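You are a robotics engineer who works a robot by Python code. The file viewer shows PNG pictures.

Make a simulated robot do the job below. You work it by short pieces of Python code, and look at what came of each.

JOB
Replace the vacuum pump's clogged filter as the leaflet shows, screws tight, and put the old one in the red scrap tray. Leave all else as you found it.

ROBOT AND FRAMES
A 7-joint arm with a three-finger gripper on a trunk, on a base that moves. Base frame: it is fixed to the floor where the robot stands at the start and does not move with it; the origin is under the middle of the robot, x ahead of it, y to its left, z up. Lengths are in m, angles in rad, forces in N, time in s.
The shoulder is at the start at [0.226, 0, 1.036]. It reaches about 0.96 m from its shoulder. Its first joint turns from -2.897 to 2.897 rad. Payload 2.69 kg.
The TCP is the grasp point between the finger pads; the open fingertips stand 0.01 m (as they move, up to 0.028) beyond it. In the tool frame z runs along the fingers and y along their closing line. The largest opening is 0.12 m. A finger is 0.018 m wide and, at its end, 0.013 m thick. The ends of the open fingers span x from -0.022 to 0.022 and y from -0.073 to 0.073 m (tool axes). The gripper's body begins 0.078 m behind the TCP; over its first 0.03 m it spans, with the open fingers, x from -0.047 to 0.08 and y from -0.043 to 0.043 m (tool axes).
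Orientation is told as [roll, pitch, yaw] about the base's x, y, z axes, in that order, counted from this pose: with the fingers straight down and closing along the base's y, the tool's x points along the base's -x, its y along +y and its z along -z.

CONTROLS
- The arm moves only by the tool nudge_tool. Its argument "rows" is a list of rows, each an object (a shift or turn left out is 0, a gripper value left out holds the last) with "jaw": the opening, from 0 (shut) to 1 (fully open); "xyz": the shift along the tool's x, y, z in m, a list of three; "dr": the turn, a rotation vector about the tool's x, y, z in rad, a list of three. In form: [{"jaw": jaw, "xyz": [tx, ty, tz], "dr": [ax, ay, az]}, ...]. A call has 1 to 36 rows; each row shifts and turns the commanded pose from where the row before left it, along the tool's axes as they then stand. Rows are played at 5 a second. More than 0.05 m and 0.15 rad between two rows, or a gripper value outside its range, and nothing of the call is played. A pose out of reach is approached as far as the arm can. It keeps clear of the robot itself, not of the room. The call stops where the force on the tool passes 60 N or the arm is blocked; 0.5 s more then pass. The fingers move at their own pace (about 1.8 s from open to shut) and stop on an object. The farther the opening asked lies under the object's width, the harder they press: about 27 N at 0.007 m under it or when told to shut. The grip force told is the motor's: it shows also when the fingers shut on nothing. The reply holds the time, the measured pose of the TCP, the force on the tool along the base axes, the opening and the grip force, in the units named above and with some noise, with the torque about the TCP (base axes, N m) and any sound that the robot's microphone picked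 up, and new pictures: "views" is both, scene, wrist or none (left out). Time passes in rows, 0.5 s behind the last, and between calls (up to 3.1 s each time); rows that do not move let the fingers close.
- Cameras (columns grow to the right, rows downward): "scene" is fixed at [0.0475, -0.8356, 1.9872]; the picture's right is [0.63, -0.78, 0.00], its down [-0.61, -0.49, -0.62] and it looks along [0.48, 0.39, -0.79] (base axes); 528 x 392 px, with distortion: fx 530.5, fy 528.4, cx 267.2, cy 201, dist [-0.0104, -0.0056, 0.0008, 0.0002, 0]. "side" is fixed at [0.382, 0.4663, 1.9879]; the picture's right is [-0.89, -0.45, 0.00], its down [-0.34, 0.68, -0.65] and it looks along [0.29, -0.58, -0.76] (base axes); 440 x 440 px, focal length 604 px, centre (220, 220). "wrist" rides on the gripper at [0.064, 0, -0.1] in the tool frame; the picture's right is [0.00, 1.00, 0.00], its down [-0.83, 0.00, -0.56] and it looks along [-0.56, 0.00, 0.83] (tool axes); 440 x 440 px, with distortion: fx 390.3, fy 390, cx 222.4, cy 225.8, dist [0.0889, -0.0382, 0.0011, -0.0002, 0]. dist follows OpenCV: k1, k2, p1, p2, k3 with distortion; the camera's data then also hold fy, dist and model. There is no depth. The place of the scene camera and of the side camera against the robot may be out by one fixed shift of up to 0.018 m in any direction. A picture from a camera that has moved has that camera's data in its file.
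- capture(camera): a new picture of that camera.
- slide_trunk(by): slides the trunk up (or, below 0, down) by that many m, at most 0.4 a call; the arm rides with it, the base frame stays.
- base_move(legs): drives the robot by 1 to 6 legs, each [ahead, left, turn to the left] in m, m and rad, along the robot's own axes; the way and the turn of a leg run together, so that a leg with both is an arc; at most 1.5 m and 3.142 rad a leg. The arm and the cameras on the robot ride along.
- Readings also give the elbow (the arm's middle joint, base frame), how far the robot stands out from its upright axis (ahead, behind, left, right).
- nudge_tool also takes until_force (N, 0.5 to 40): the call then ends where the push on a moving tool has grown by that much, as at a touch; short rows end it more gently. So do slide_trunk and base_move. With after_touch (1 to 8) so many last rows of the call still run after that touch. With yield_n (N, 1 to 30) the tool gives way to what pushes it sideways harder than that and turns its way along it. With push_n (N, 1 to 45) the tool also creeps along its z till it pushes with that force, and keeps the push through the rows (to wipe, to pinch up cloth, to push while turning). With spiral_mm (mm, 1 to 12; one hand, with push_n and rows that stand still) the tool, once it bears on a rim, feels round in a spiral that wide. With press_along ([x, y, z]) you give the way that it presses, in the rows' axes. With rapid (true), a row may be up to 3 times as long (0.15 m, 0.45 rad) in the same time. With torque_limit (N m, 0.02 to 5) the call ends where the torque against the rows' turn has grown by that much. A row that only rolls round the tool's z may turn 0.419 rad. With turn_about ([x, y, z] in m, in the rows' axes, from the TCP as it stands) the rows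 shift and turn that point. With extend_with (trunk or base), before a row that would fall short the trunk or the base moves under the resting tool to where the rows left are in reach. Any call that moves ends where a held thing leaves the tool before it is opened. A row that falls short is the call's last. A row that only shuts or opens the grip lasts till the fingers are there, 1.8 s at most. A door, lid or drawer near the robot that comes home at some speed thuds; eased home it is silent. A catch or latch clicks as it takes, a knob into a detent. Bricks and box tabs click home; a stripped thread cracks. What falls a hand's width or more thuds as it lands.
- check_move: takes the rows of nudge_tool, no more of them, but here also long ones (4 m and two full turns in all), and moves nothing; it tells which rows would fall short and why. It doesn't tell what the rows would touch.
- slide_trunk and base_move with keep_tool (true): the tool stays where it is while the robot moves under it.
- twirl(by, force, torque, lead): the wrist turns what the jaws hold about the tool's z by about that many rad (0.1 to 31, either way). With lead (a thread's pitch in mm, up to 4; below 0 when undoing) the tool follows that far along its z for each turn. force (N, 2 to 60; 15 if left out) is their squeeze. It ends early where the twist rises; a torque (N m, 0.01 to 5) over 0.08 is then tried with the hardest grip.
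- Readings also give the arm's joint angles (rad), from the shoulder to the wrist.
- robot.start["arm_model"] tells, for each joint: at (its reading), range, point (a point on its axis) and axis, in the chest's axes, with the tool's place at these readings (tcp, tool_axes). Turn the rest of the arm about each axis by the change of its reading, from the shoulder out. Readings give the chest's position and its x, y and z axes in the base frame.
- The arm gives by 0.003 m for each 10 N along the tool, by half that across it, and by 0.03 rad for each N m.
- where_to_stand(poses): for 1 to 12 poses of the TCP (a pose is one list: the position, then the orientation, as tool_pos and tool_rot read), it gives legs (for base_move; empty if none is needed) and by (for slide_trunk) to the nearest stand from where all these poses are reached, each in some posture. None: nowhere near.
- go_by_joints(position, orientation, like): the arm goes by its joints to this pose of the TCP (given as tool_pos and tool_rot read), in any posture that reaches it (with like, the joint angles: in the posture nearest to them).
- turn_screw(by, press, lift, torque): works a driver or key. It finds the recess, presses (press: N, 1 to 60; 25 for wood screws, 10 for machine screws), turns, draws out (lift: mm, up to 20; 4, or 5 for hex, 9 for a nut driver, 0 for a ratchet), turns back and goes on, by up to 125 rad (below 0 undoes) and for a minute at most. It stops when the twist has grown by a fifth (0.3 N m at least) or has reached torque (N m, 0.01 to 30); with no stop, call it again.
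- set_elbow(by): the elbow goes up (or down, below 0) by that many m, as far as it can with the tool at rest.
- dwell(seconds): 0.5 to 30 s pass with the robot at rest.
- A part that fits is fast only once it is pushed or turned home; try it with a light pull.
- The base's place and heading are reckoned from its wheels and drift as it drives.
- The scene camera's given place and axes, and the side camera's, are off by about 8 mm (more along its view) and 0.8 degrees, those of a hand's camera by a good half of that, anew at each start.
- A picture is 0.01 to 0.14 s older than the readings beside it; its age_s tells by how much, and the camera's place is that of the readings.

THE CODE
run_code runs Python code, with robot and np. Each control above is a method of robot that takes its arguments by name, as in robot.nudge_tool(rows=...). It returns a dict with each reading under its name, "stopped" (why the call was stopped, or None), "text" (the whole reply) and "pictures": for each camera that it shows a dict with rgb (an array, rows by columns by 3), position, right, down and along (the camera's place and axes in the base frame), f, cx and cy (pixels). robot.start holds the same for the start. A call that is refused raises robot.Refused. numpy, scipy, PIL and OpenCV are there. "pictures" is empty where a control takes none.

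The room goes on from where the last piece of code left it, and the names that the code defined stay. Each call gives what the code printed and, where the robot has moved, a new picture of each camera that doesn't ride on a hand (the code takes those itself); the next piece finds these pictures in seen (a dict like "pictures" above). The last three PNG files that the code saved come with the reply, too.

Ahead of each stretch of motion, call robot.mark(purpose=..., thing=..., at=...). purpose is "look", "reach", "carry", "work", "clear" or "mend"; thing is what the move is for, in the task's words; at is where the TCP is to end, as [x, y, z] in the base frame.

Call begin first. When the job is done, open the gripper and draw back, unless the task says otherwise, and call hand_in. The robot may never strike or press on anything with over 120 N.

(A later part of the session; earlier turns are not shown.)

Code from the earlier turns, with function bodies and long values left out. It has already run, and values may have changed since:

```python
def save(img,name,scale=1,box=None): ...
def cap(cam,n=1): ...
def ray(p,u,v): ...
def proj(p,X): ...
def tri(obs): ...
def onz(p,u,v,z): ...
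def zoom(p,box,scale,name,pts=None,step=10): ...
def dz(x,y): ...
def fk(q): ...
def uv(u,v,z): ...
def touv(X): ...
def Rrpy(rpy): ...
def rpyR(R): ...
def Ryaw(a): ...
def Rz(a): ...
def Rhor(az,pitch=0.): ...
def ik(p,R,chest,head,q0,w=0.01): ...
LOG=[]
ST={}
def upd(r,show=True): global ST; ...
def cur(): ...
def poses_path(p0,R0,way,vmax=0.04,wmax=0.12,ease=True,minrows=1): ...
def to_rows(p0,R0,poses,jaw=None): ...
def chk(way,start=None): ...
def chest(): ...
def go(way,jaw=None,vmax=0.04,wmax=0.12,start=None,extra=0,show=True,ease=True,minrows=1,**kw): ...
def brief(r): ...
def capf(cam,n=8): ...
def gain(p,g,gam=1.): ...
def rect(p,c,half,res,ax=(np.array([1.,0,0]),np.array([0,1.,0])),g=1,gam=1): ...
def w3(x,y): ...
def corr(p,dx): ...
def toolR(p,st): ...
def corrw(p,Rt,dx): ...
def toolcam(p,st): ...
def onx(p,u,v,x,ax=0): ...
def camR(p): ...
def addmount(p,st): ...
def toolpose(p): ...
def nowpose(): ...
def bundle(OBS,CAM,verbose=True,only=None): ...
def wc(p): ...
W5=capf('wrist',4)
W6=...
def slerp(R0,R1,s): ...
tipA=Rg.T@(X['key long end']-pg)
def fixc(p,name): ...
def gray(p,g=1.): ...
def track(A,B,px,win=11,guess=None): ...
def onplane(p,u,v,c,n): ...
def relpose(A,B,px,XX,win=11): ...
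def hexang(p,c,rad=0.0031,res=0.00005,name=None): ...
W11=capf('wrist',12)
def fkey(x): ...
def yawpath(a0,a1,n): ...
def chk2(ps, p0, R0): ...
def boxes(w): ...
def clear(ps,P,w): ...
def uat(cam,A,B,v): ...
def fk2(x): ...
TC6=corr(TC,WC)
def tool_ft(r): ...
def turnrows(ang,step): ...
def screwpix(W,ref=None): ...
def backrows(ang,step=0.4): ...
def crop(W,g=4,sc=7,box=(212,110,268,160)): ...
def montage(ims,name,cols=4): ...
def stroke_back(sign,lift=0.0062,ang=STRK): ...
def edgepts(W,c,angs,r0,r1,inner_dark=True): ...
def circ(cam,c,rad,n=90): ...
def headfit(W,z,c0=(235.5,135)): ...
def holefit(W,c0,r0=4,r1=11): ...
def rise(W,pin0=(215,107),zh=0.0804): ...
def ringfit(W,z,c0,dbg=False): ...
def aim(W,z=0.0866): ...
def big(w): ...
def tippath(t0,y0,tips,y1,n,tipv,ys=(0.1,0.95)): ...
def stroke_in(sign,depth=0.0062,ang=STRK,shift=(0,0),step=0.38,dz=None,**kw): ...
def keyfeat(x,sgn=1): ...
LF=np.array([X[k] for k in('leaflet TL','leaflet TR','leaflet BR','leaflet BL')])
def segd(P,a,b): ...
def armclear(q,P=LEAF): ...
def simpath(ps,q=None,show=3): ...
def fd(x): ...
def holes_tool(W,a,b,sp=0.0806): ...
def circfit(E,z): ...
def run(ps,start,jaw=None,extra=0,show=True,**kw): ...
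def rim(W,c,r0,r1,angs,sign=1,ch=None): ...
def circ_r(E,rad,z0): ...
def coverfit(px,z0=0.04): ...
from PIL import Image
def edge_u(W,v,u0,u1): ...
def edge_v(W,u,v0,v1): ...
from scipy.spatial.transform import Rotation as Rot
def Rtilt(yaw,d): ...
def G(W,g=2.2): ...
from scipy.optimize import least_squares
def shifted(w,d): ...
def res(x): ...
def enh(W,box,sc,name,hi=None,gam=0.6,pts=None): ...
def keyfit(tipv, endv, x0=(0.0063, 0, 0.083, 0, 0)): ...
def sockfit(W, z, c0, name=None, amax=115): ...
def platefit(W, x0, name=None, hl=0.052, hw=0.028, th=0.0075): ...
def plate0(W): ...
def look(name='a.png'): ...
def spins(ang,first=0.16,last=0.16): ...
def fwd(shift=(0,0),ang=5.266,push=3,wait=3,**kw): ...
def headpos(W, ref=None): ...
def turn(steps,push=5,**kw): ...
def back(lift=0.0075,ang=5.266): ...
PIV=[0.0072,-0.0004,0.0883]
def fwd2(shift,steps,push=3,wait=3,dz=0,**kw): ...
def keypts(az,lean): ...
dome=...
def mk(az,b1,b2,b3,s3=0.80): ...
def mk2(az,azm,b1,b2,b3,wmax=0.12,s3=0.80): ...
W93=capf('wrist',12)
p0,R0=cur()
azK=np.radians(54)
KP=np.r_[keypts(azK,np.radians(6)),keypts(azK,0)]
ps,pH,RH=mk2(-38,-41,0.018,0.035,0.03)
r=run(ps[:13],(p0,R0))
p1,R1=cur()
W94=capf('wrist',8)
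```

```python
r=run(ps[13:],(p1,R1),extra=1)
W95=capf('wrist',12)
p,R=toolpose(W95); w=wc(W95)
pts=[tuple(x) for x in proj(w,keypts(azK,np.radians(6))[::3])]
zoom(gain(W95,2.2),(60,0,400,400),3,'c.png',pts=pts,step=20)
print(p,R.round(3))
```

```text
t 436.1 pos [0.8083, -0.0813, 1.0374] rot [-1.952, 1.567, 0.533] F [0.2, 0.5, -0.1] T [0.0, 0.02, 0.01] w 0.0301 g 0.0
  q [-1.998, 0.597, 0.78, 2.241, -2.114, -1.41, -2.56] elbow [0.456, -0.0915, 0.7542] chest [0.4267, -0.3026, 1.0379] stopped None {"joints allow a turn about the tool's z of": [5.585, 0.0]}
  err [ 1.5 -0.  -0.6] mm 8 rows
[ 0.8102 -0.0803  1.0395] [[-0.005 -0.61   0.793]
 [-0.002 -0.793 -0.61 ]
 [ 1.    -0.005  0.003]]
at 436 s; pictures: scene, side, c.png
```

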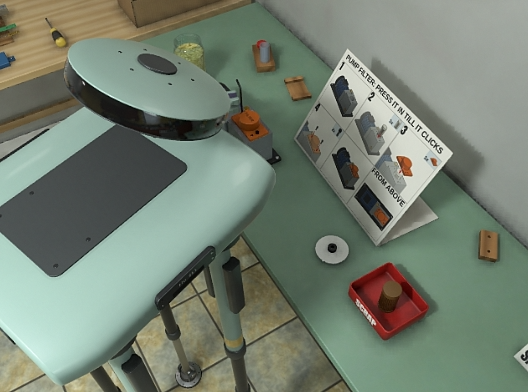

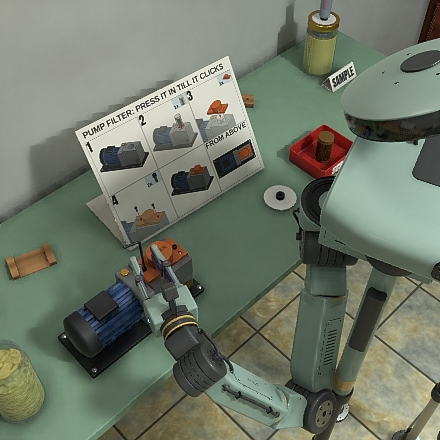

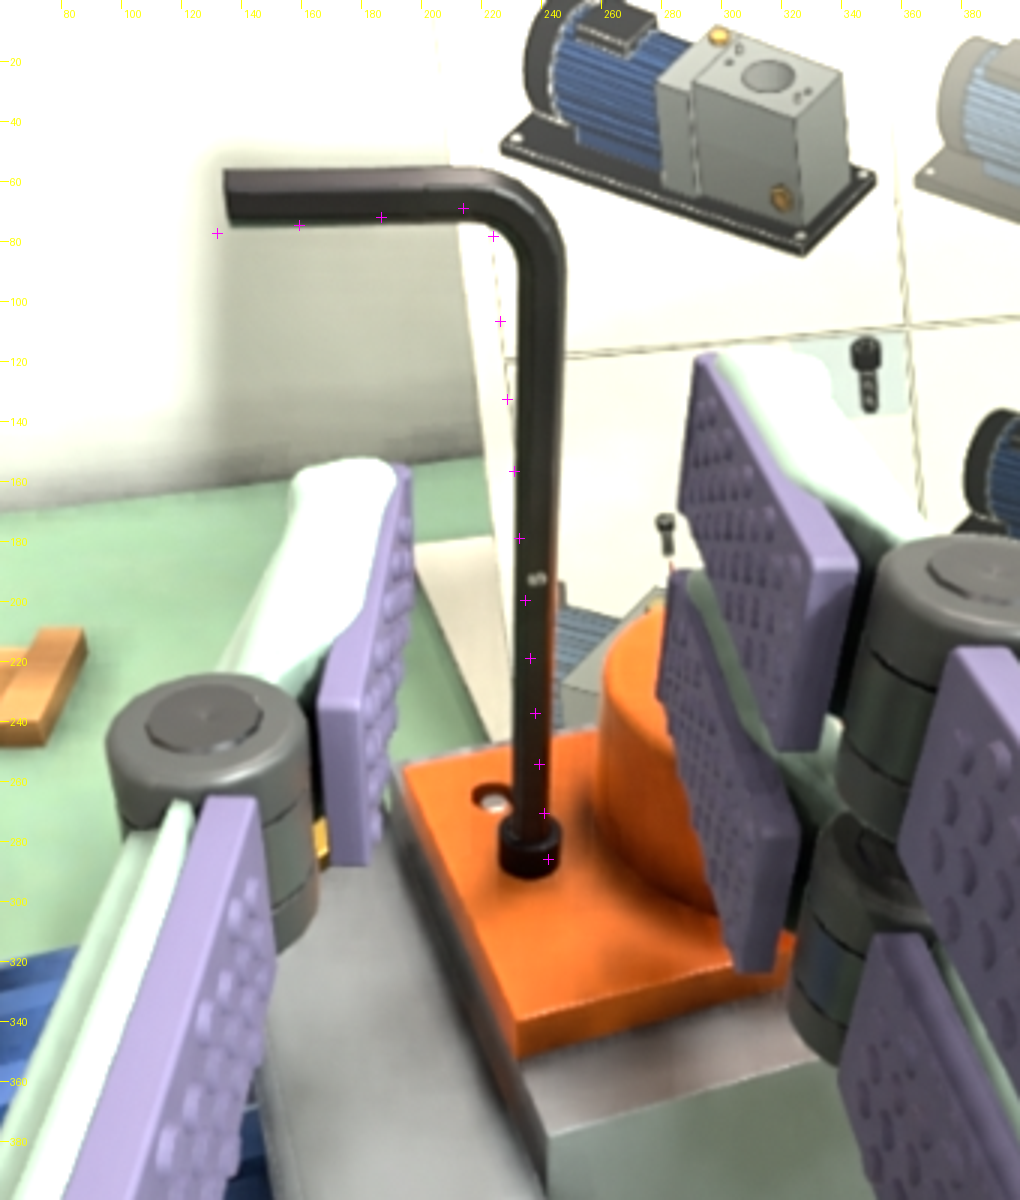

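```python
zoom(gain(W11,2.2),(110,35,280,335),4,'a.png',step=10); zoom(gain(W95,2.2),(110,35,280,335),4,'b.png',step=10)
```

```text
at 436 s; pictures: a.png, b.png
```

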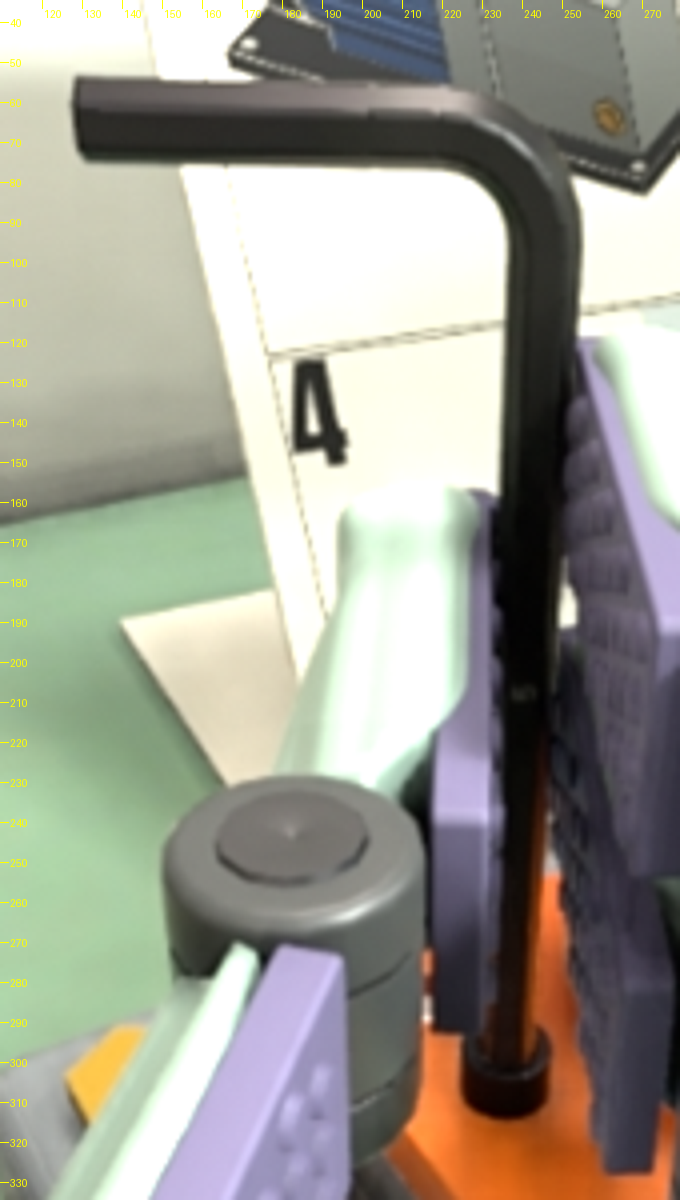

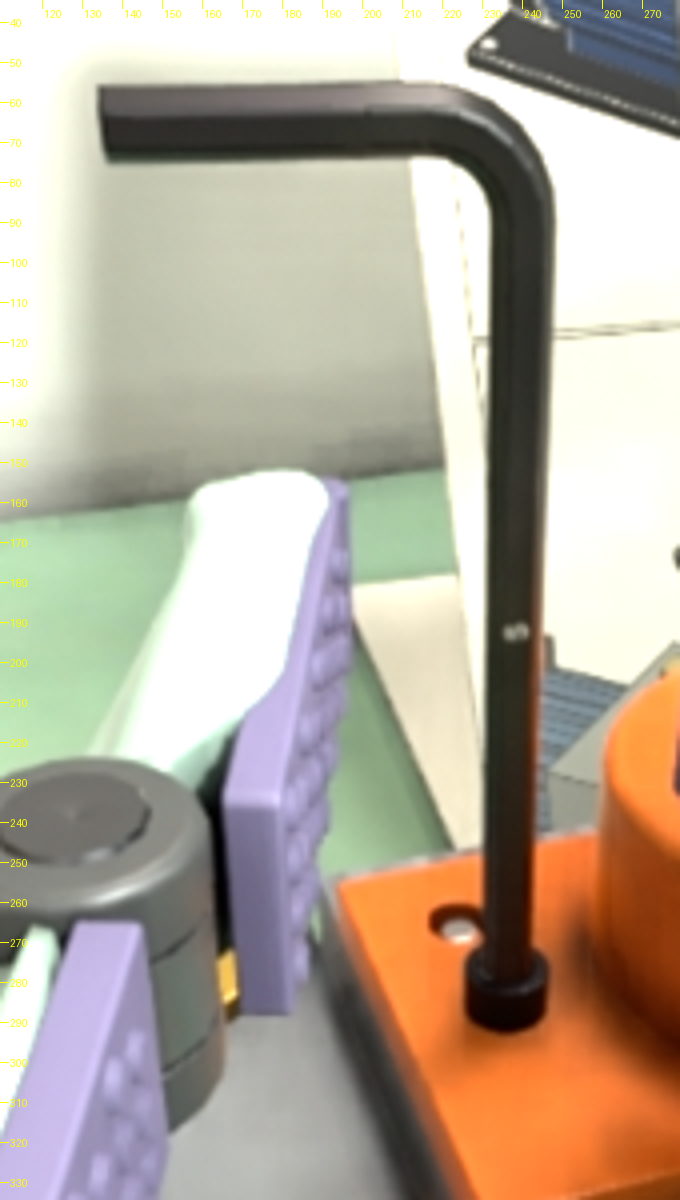

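```python
A=np.array([(128.6,64),(245.6,66),(240.3,207.8),(236,313.5)]); B=np.array([(135,65.3),(240.5,64),(238.3,192.4),(236,291.8)])
zz=[0.0212,0.0212,0.0187,0.0162]
XA=np.array([onx(TC6,u,v,z,2) for (u,v),z in zip(A,zz)]); print(XA)
base=XA[3].copy(); base[2]=0.0212
def f(x):
    Rk=Rot.from_rotvec(x[3:]).as_matrix(); Xn=(XA-base)@Rk.T+base; Xn[3]=XA[3]
    return np.r_[(proj(TC6,Xn+x[:3])-B).ravel(),x[3:]*[8,30,4]]
s=least_squares(f,np.r_[0,0,0.015,0,0,0],x_scale=[1e-3]*3+[1e-2]*3); print(s.x,s.fun.round(2))
```

```text
[[ 0.0383 -0.0333  0.0212]
 [ 0.0384 -0.0005  0.0212]
 [-0.0067 -0.0002  0.0187]
 [-0.0554 -0.0001  0.0162]]
[-0.0024  0.0006  0.0153  0.064   0.0041 -0.015 ] [ 0.23 -0.08 -0.31 -0.18  0.12  0.43 -0.04 -0.13  0.51  0.12 -0.06]
at 436 s; pictures: none, as the robot has not moved
```

```python
p0,R0=cur()
kq=p0+R0@np.array([-0.0024,0.0004,0.0153+0.0212])
R1=R0@Rot.from_rotvec([0.045,0,0]).as_matrix(); p1=kq-R1@np.array([0,0,0.0212])
ps=[(p0+(p1-p0)*s_,slerp(R0,R1,s_)) for s_ in (0.3,0.72,1.0)]
rows=to_rows(p0,R0,ps)
rows[1]['jaw']=0.2; rows[2]['jaw']=0.15; rows+=[{},{'jaw':0.0},{}]
print(robot.check_move(rows=rows)['text'])
r=robot.nudge_tool(rows=rows); upd(r,show=False); print(r['text'])
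W96=capf('wrist',12)
Image.fromarray(np.hstack([G(W11),G(W96)])).resize((1760,880),Image.BICUBIC).save('cmp.png')
```

```text
every row is in reach
clock: 437.9
tool_pos: [0.8181, -0.0931, 1.0355]
tool_rot: [-2.019, 1.566, 0.511]
wrist_force: [-0.1, 0.3, 0.3]
mean force: [0.28, 0.18, -0.01]
ft_torque: [0.04, -0.05, 0.03]
gripper_width: 0.0059
grasp_force: 26.4
joint angles: [-2.0, 0.562, 0.803, 2.297, -2.04, -1.372, -2.592]
elbow: [0.4629, -0.1004, 0.7456]
joints allow a turn about the tool's z of: [5.585, 0.0]
trunk travel left (down, up): [-0.616, -0.002]
robot x, y, heading: [0.2983, -0.3031, 0.002]
stands out: [0.55, 0.306, 0.407, 0.306]
chest position: [0.4267, -0.3026, 1.0379]
chest axes: [[1.0, 0.0026, -0.0001], [-0.0026, 1.0, -0.0001], [0.0001, 0.0001, 1.0]]
at 438 s; pictures: scene, side, cmp.png
```

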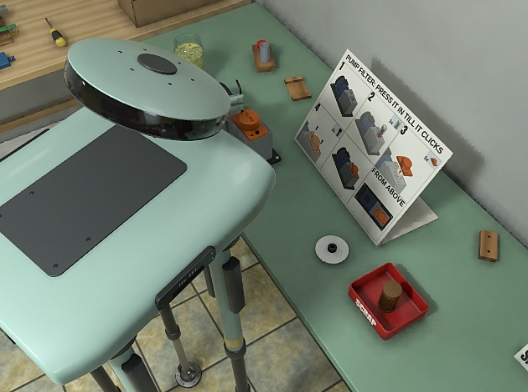

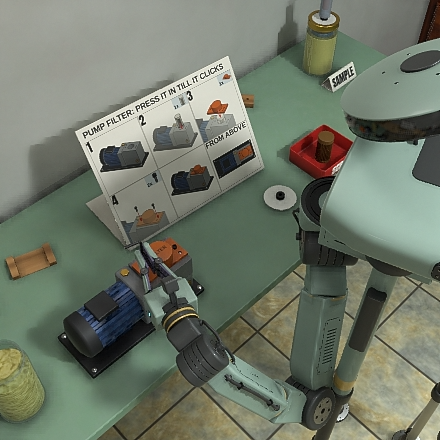

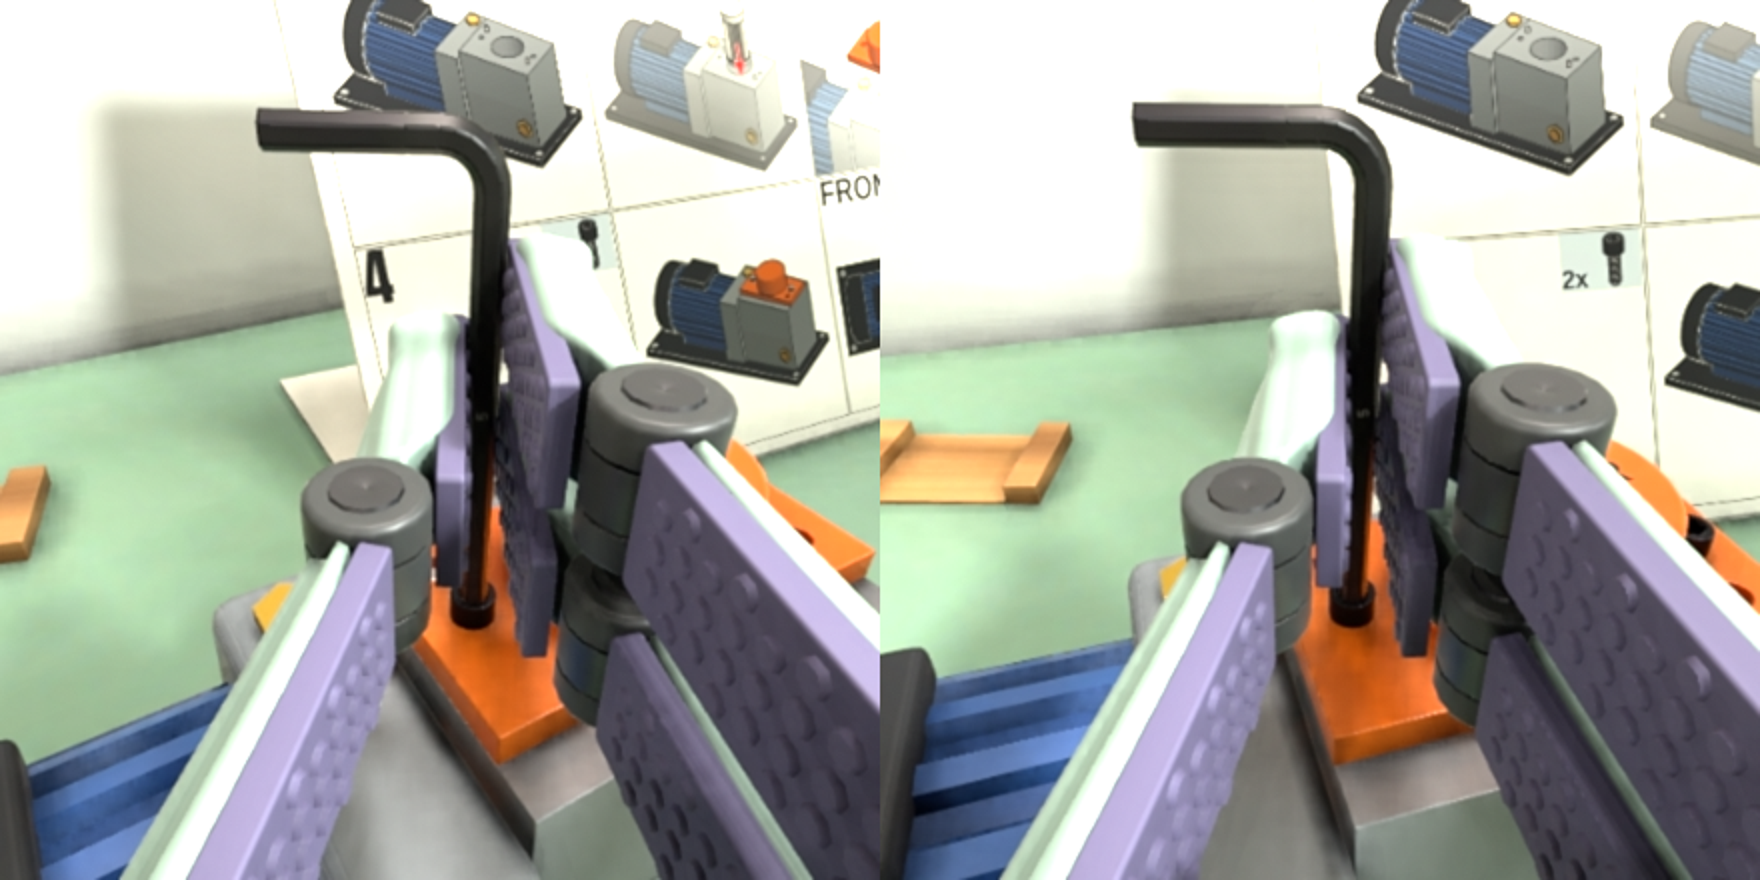

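```python
p0,R0=cur()
pK,RK=np.array([1.1152,-0.0709,0.8963]),Ryaw(0.949)
PUMP=np.array([uv(u_,v_,1.005) for u_ in np.linspace(0.77,0.875,8) for v_ in np.linspace(0.085,0.42,24)]+[uv(0.82+0.05*np.cos(a),0.53+0.05*np.sin(a),1.02) for a in np.linspace(0,6.28,20)]+[uv(0.71,v_,0.86) for v_ in np.linspace(-0.2,0.6,60)])
way=[(p0+np.array([0,0,0.012]),R0),(p0+np.array([0,0,0.034]),R0),(np.array([0.88,-0.078,1.10]),slerp(R0,RK,0.33)),(np.array([1.04,-0.06,1.03]),slerp(R0,RK,0.86)),(pK+np.array([-0.006,0.001,0.055]),RK),(pK+np.array([0,0,0.014]),RK)]
ps=poses_path(p0,R0,way,vmax=0.028,wmax=0.11)
print(len(ps)); chk2(ps,p0,R0)
res_=simpath(ps,show=2); print(type(res_))
print(clear(ps,LF,0.006)); print(clear(ps,dome,0.006))
print(np.round([touv(p+R@tipA) for p,R in ps[:9]],3))
```

```text
24
24 every row is in reach
0 [-1.99  0.6   0.78  2.3  -2.06 -1.35 -2.62] 0.0 elb [0.46  0.072 0.756] tcp [0.802 0.187 1.049] clr 0.327
2 [-1.9   0.79  0.72  2.22 -2.14 -1.36 -2.59] 0.0 elb [0.445 0.12  0.802] tcp [0.805 0.19  1.081] clr 0.331
4 [-1.79  0.96  0.69  2.08 -2.18 -1.46 -2.46] 0.0 elb [0.451 0.167 0.854] tcp [0.821 0.201 1.093] clr 0.331
6 [-1.68  1.11  0.7   1.93 -2.19 -1.57 -2.32] 0.0 elb [0.471 0.203 0.904] tcp [0.844 0.215 1.099] clr 0.331
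8 [-1.58  1.25  0.72  1.8  -2.17 -1.68 -2.18] 0.0 elb [0.498 0.228 0.948] tcp [0.866 0.228 1.099] clr 0.331
10 [-1.48  1.36  0.76  1.67 -2.12 -1.79 -2.02] 0.0 elb [0.53  0.244 0.988] tcp [0.891 0.242 1.092] clr 0.315
12 [-1.38  1.46  0.82  1.54 -2.03 -1.88 -1.85] 0.0 elb [0.566 0.252 1.022] tcp [0.919 0.257 1.08 ] clr 0.289
14 [-1.28  1.54  0.9   1.43 -1.93 -1.94 -1.67] 0.0 elb [0.605 0.254 1.05 ] tcp [0.949 0.272 1.063] clr 0.257
16 [-1.18  1.61  0.99  1.33 -1.81 -1.98 -1.48] 0.0 elb [0.644 0.249 1.073] tcp [0.981 0.286 1.043] clr 0.22
18 [-1.07  1.66  1.1   1.23 -1.68 -1.97 -1.31] 0.0 elb [0.685 0.24  1.086] tcp [1.018 0.298 1.016] clr 0.181
20 [-0.96  1.66  1.2   1.14 -1.57 -1.92 -1.2 ] 0.0 elb [0.722 0.229 1.083] tcp [1.056 0.305 0.976] clr 0.148
22 [-0.93  1.61  1.28  1.15 -1.49 -1.85 -1.16] 0.0 elb [0.735 0.226 1.063] tcp [1.073 0.308 0.924] clr 0.132
23 [-0.93  1.59  1.29  1.16 -1.48 -1.83 -1.16] 0.0 elb [0.733 0.227 1.055] tcp [1.074 0.308 0.91 ] clr 0.131
<class 'numpy.ndarray'>
[216 233 238 240 241 240 239 237 235 228 222 216 211 208 194 175 158 142 128 117 106  95 101 107]
[ 19  42  48  52  57  62  68  75  81  90  99 106 113 121 132 142 153 166 168 173 179 183 187 187]
[[0.822 0.182 0.996]
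 [0.822 0.182 1.018]
 [0.823 0.188 1.026]
 [0.827 0.196 1.032]
 [0.834 0.206 1.037]
 [0.843 0.217 1.041]
 [0.852 0.228 1.043]
 [0.862 0.238 1.045]
 [0.872 0.248 1.045]]
at 438 s; pictures: scene, side
```

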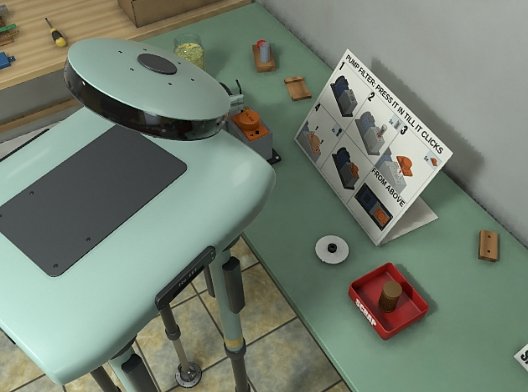

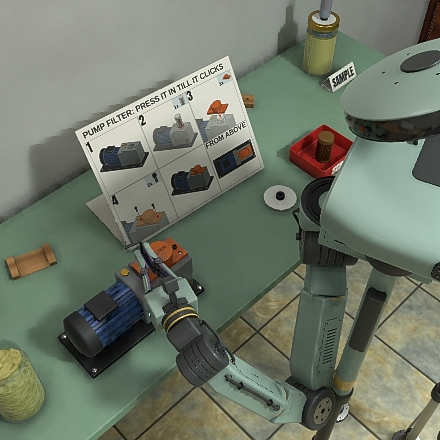

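```python
for i in range(0,len(ps)):
    import io,contextlib
    with contextlib.redirect_stdout(io.StringIO()): q=simpath(ps[:i+1],show=100)
    q=np.array(q); q=q[-1] if q.ndim>1 else q
    print(i,armclear(q,PUMP),end=' | ')
print(); print('first pick-up',armclear(np.array([-0.96,1.78,1.61,1.17,-1.78,-1.61,-1.15]),PUMP),[l['elbow'] for l in LOG if 8<l['clock']<12], 'now',armclear(np.array(ST['joint angles']),PUMP))
```

```text
0 0.08 | 1 0.09 | 2 0.094 | 3 0.098 | 4 0.101 | 5 0.105 | 6 0.11 | 7 0.117 | 8 0.125 | 9 0.122 | 10 0.115 | 11 0.107 | 12 0.099 | 13 0.092 | 14 0.085 | 15 0.078 | 16 0.072 | 17 0.066 | 18 0.057 | 19 0.046 | 20 0.036 | 21 0.025 | 22 0.01 | 23 0.003 | 
first pick-up 0.056 [[0.7494, -0.0389, 1.1318], [0.7546, -0.0302, 1.1099], [0.7546, -0.0302, 1.1099], [0.7574, -0.0376, 1.1283]] now 0.074
at 438 s; pictures: none, as the robot has not moved
```

```python
psA=[(p0+np.array([0,0,d]),R0) for d in (0.002,0.007,0.017)]+ps[1:20]+[(pK+np.array([-0.012,0.002,0.078]),RK)]
chk2(psA,p0,R0)
robot.mark(purpose='carry',thing='hex key back to its rest',at=[float(x) for x in pK])
r=run(psA,(p0,R0),extra=1)
print('pump clr',armclear(np.array(r['joint angles']),PUMP))
W97=capf('wrist',12)
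Image.fromarray(np.hstack([G(W6),G(W97)])).resize((1760,880),Image.BICUBIC).save('cmp.png')
```

```text
23 every row is in reach
t 443.2 pos [1.1055, -0.0687, 0.9741] rot [-0.001, 0.003, 0.95] F [-0.2, 0.2, -0.9] T [0.02, -0.02, -0.01] w 0.0059 g 26.0
  q [-0.956, 1.82, 1.461, 1.114, -1.754, -1.777, -1.133] elbow [0.7527, -0.0364, 1.1275] chest [0.4273, -0.3038, 1.0372] stopped None {"joints allow a turn about the tool's z of": [4.014, -1.92]}
  err [ 2.3  0.2 -0.2] mm 24 rows
pump clr 0.072
at 443 s; pictures: scene, side, cmp.png
```

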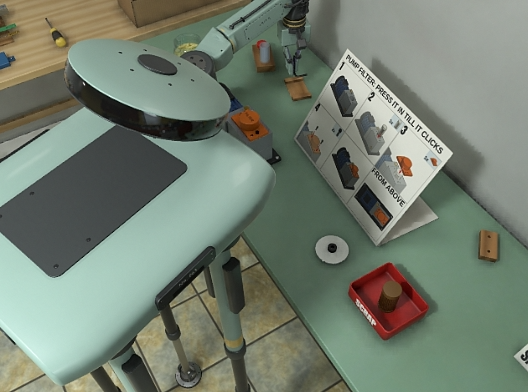

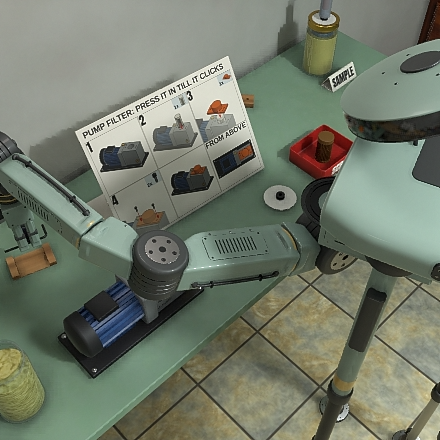

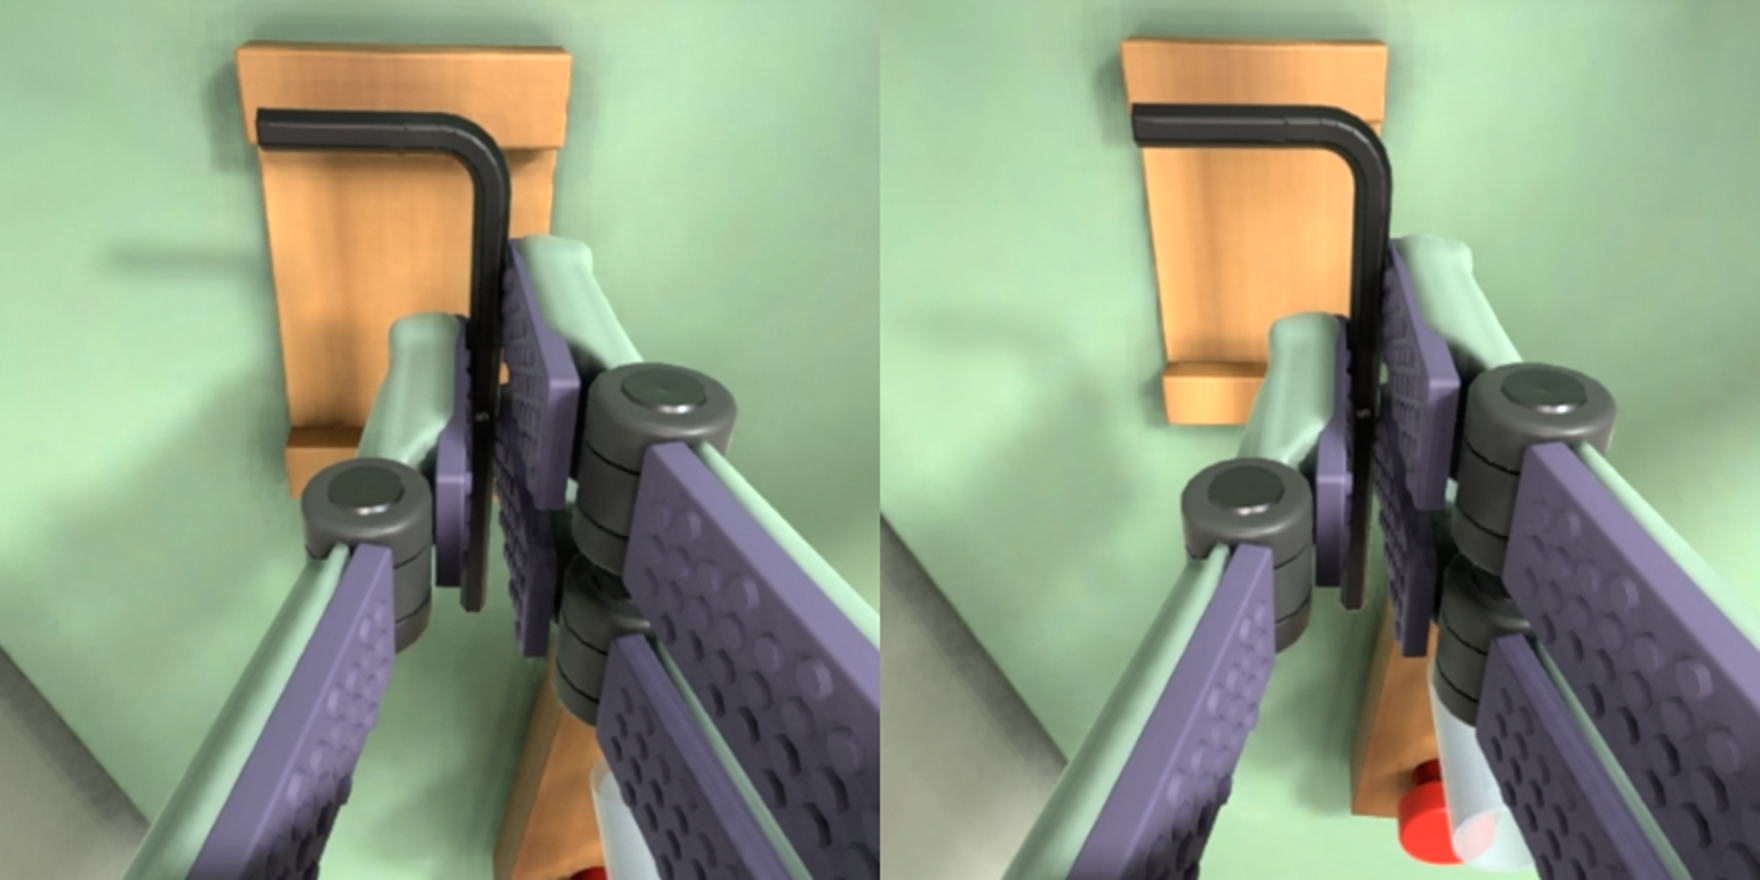

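```python
p0,R0=cur()
c6=[onz(wc(W6),u,v,0.8705) for u,v in [(119,24),(285.5,26.5)]]; c97=[onz(wc(W97),u,v,0.8705) for u,v in [(121.5,20.7),(253.5,22)]]
off=(np.mean(c97,0)-toolpose(W97)[0]+p0)-np.mean(c6,0); print(off)
tg=pK+np.r_[np.clip(off[:2],-0.003,0.003),0]+0.0006*np.array([np.cos(0.95),np.sin(0.95),0])
way=[(tg+np.array([-0.002,0.0005,0.04]),RK),(tg+np.array([0,0,0.008]),RK)]
r=go(way,vmax=0.022)
W98=capf('wrist',8)
Image.fromarray(np.hstack([G(W5),G(W98)])).resize((1760,880),Image.BICUBIC).save('cmp.png')
```

```text
[-0.0017 -0.0006 -0.0009]
t 444.7 pos [1.1113, -0.0711, 0.9031] rot [-0.002, -0.003, 0.947] F [-0.1, 0.1, 0.4] T [-0.02, 0.01, -0.04] w 0.0059 g 25.8
  q [-0.972, 1.73, 1.52, 1.183, -1.696, -1.674, -1.168] elbow [0.754, -0.0268, 1.0967] chest [0.4272, -0.3037, 1.0377] stopped None {"joints allow a turn about the tool's z of": [4.014, -1.92]}
  err [-2.6 -0.1 -1.2] mm [ 0.0013 -0.0034 -0.002 ] 5 rows
at 445 s; pictures: scene, side, cmp.png
```

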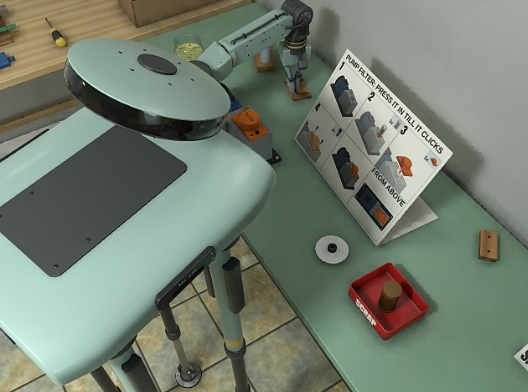

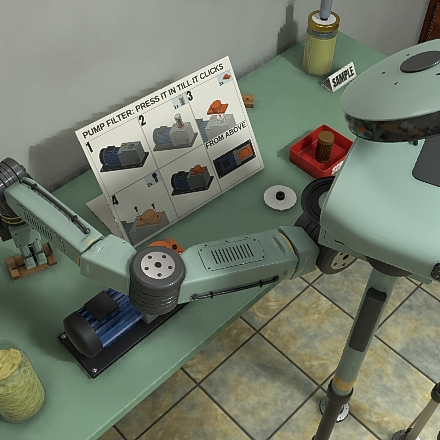

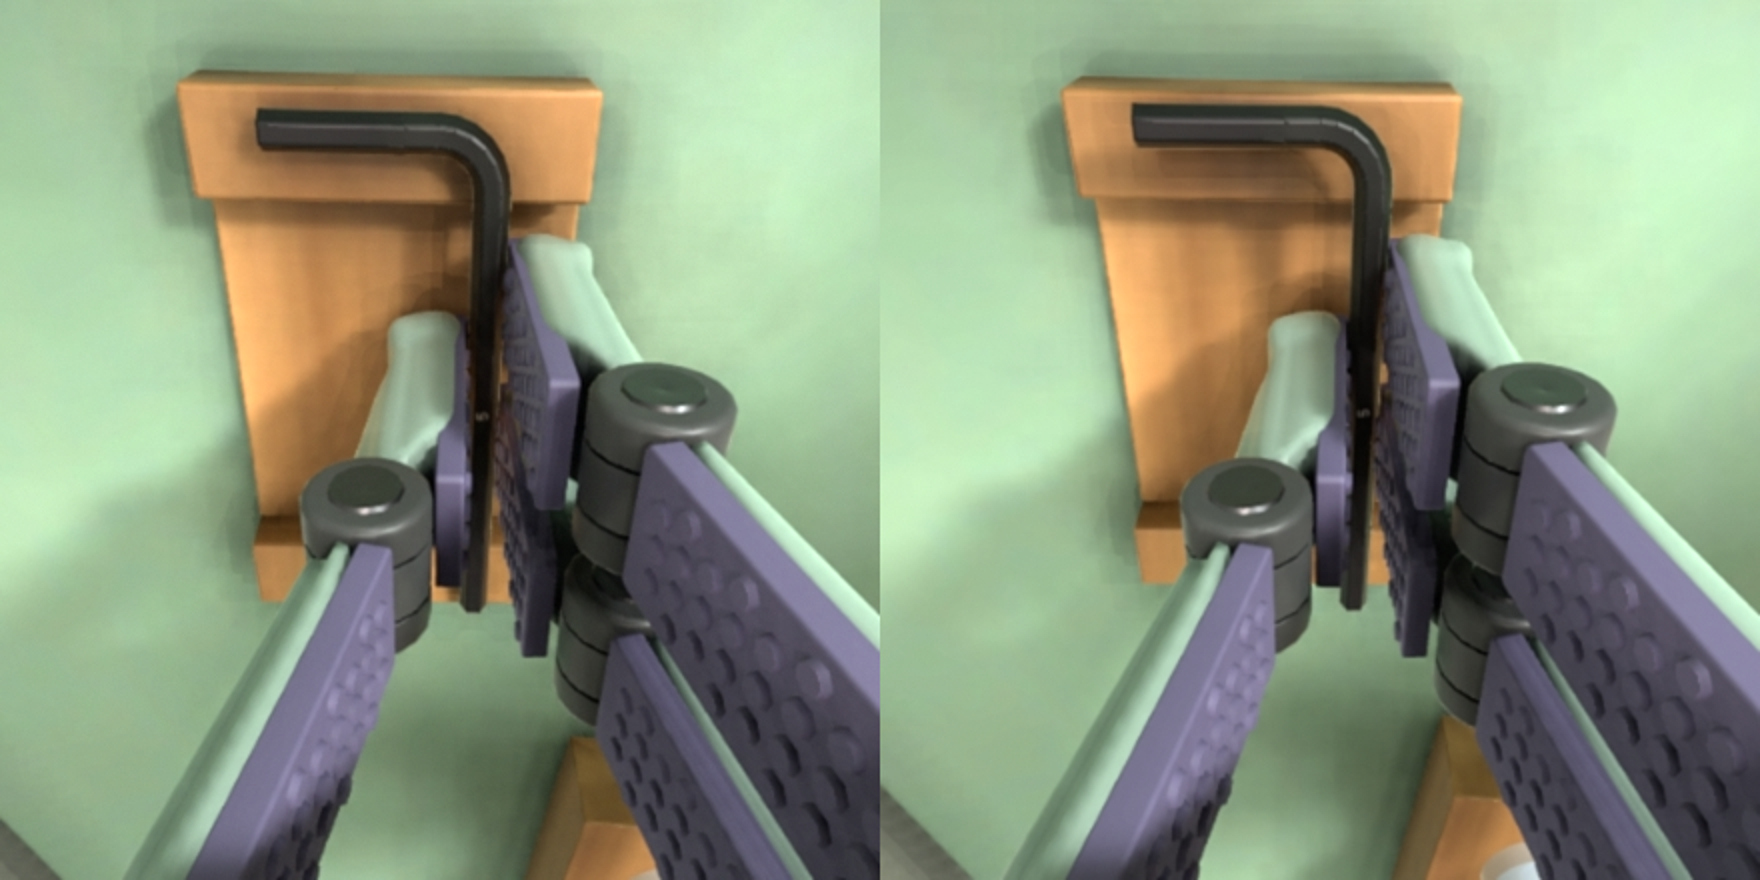

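```python
rows=[{'xyz':[-0.002,-0.002,0.002]},{'xyz':[0,0,0.0018]}]+[{'xyz':[0,0,0.001]}]*6
r=robot.nudge_tool(rows=rows,until_force=2.5); upd(r,show=False); print(r['text']); print('pump clr',armclear(np.array(r['joint angles']),PUMP))
W99=capf('wrist',8)
Image.fromarray(np.hstack([G(W5),G(W99)])).resize((1760,880),Image.BICUBIC).save('cmp.png')
```

```text
clock: 446.6
tool_pos: [1.1144, -0.0704, 0.8951]
tool_rot: [-0.002, -0.007, 0.949]
wrist_force: [0.1, 1.2, 1.3]
ft_torque: [0.01, -0.02, 0.04]
gripper_width: 0.0059
grasp_force: 26.0
joint angles: [-0.965, 1.716, 1.524, 1.175, -1.682, -1.665, -1.164]
elbow: [0.7574, -0.0302, 1.0909]
joints allow a turn about the tool's z of: [4.014, -2.094]
trunk travel left (down, up): [-0.616, -0.002]
robot x, y, heading: [0.2983, -0.3031, 0.002]
stands out: [0.864, 0.306, 0.339, 0.306]
chest position: [0.4263, -0.3036, 1.037]
chest axes: [[1.0, 0.0026, 0.0002], [-0.0026, 1.0, 0.0], [-0.0002, 0.0, 1.0]]
pump clr 0.036
at 447 s; pictures: scene, side, cmp.png
```

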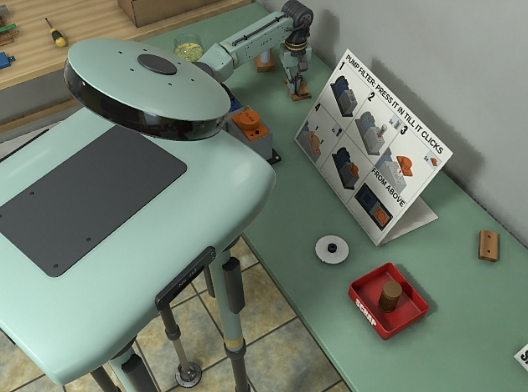

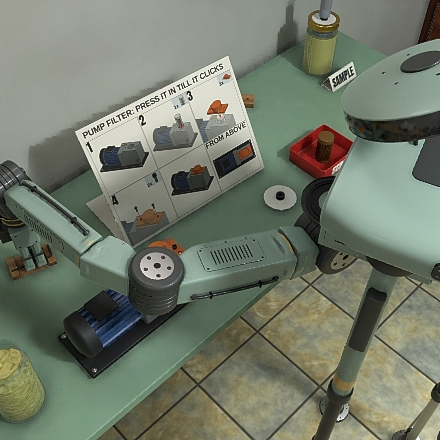

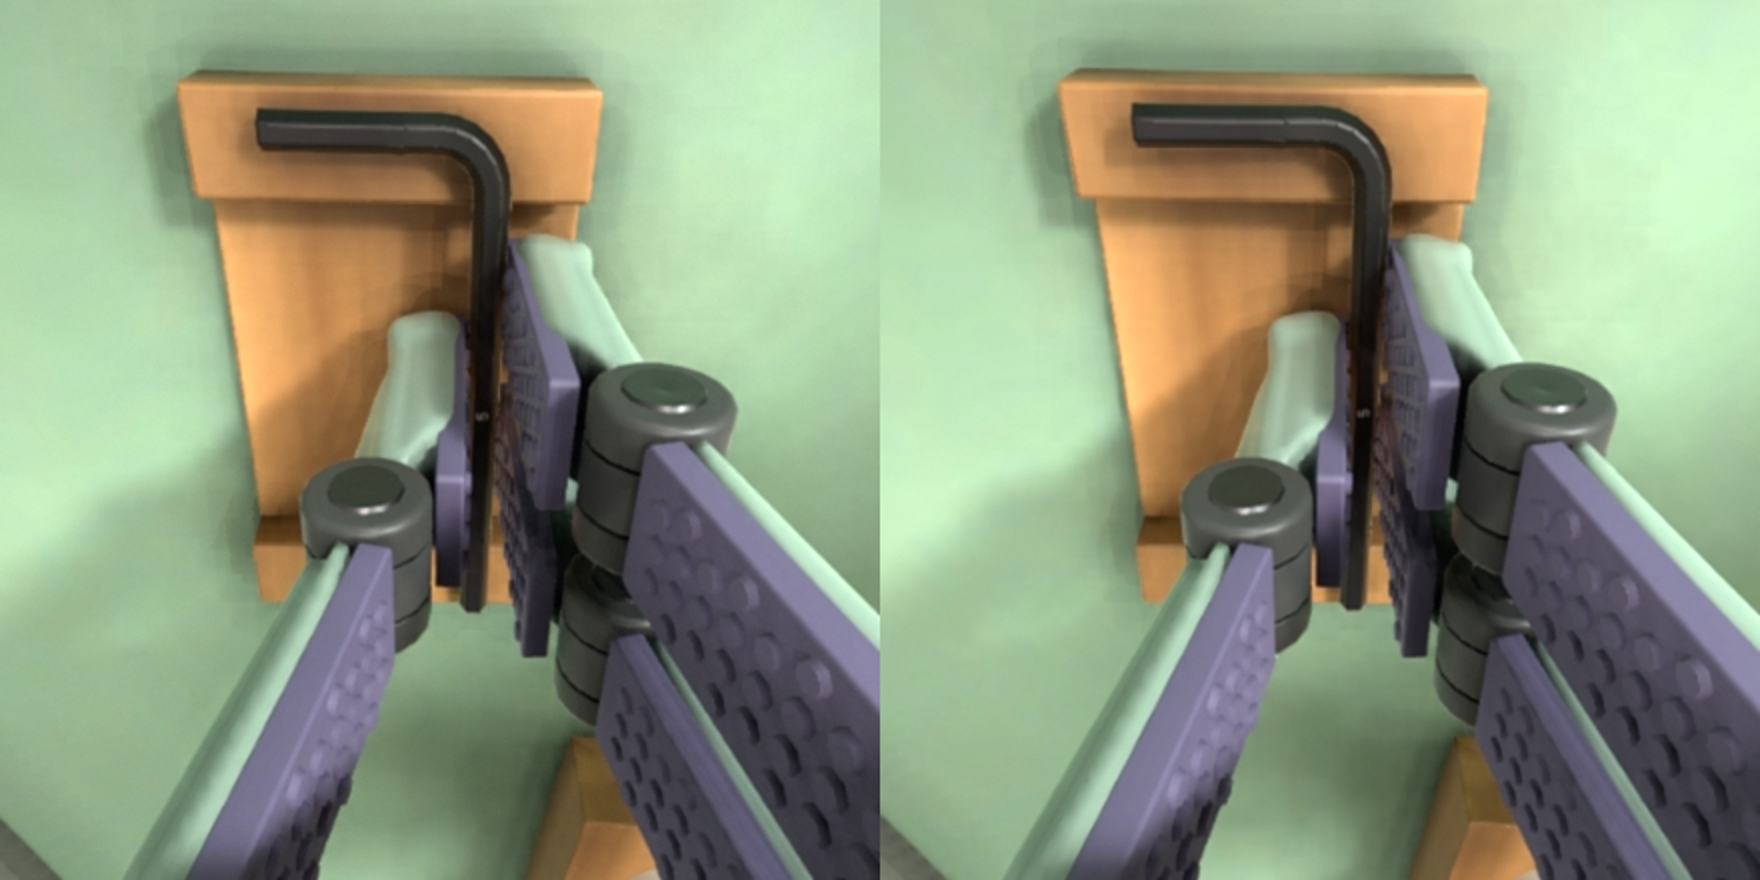

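```python
p0,R0=cur()
pE=np.array([0.945,-0.035,1.115]); RE=Ryaw(0.95)
way=[(p0+np.array([0,0,0.035]),R0),(p0+np.array([-0.035,0.008,0.125]),RE),(pE,RE)]
ps=poses_path(p0,R0,way,vmax=0.035)
rows=to_rows(p0,R0,ps)
for i,rw in enumerate(rows):
    if i>=2: rw['jaw']=float(min(1.0,0.22+0.13*(i-1)))
rows[-1]['jaw']=1.0
rows=[{'jaw':0.22}]+rows
print(len(rows),robot.check_move(rows=rows)['text']); print(clear(ps,LF,0.12))
robot.mark(purpose='clear',thing='hex key on its rest',at=[float(x) for x in pE])
r=robot.nudge_tool(rows=rows); upd(r,show=False); print(r['text'])
W100=capf('wrist',8); S3=capf('scene',20); D3=capf('side',20)
Image.fromarray(G(W100)).resize((880,880),Image.BICUBIC).save('c.png')
S0=robot.start['pictures']['scene']['rgb']; D0=robot.start['pictures']['side']['rgb']
Image.fromarray(np.hstack([S0,S3['rgb']])).resize((2112,784),Image.BICUBIC).save('s.png')
Image.fromarray(np.hstack([D0,D3['rgb']])).resize((1760,880),Image.BICUBIC).save('d.png')
```

```text
11 every row is in reach
[106  95  98 106 119 136 153 162 177 186]
clock: 449.7
tool_pos: [0.946, -0.0362, 1.1155]
tool_rot: [0.0, 0.004, 0.947]
wrist_force: [0.1, 0.3, 0.1]
ft_torque: [-0.03, -0.02, 0.0]
gripper_width: 0.1199
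grasp_force: 0.1
joint angles: [-1.368, 1.993, 1.189, 1.438, -1.976, -1.976, -1.18]
elbow: [0.6237, 0.0077, 1.1975]
joints allow a turn about the tool's z of: [4.189, 0.0]
trunk travel left (down, up): [-0.616, -0.002]
robot x, y, heading: [0.2983, -0.3031, 0.002]
stands out: [0.717, 0.306, 0.38, 0.306]
chest position: [0.4262, -0.3014, 1.0375]
chest axes: [[1.0, 0.0026, -0.0001], [-0.0026, 1.0, -0.0001], [0.0001, 0.0001, 1.0]]
at 450 s; pictures: scene, side, c.png, d.png
```

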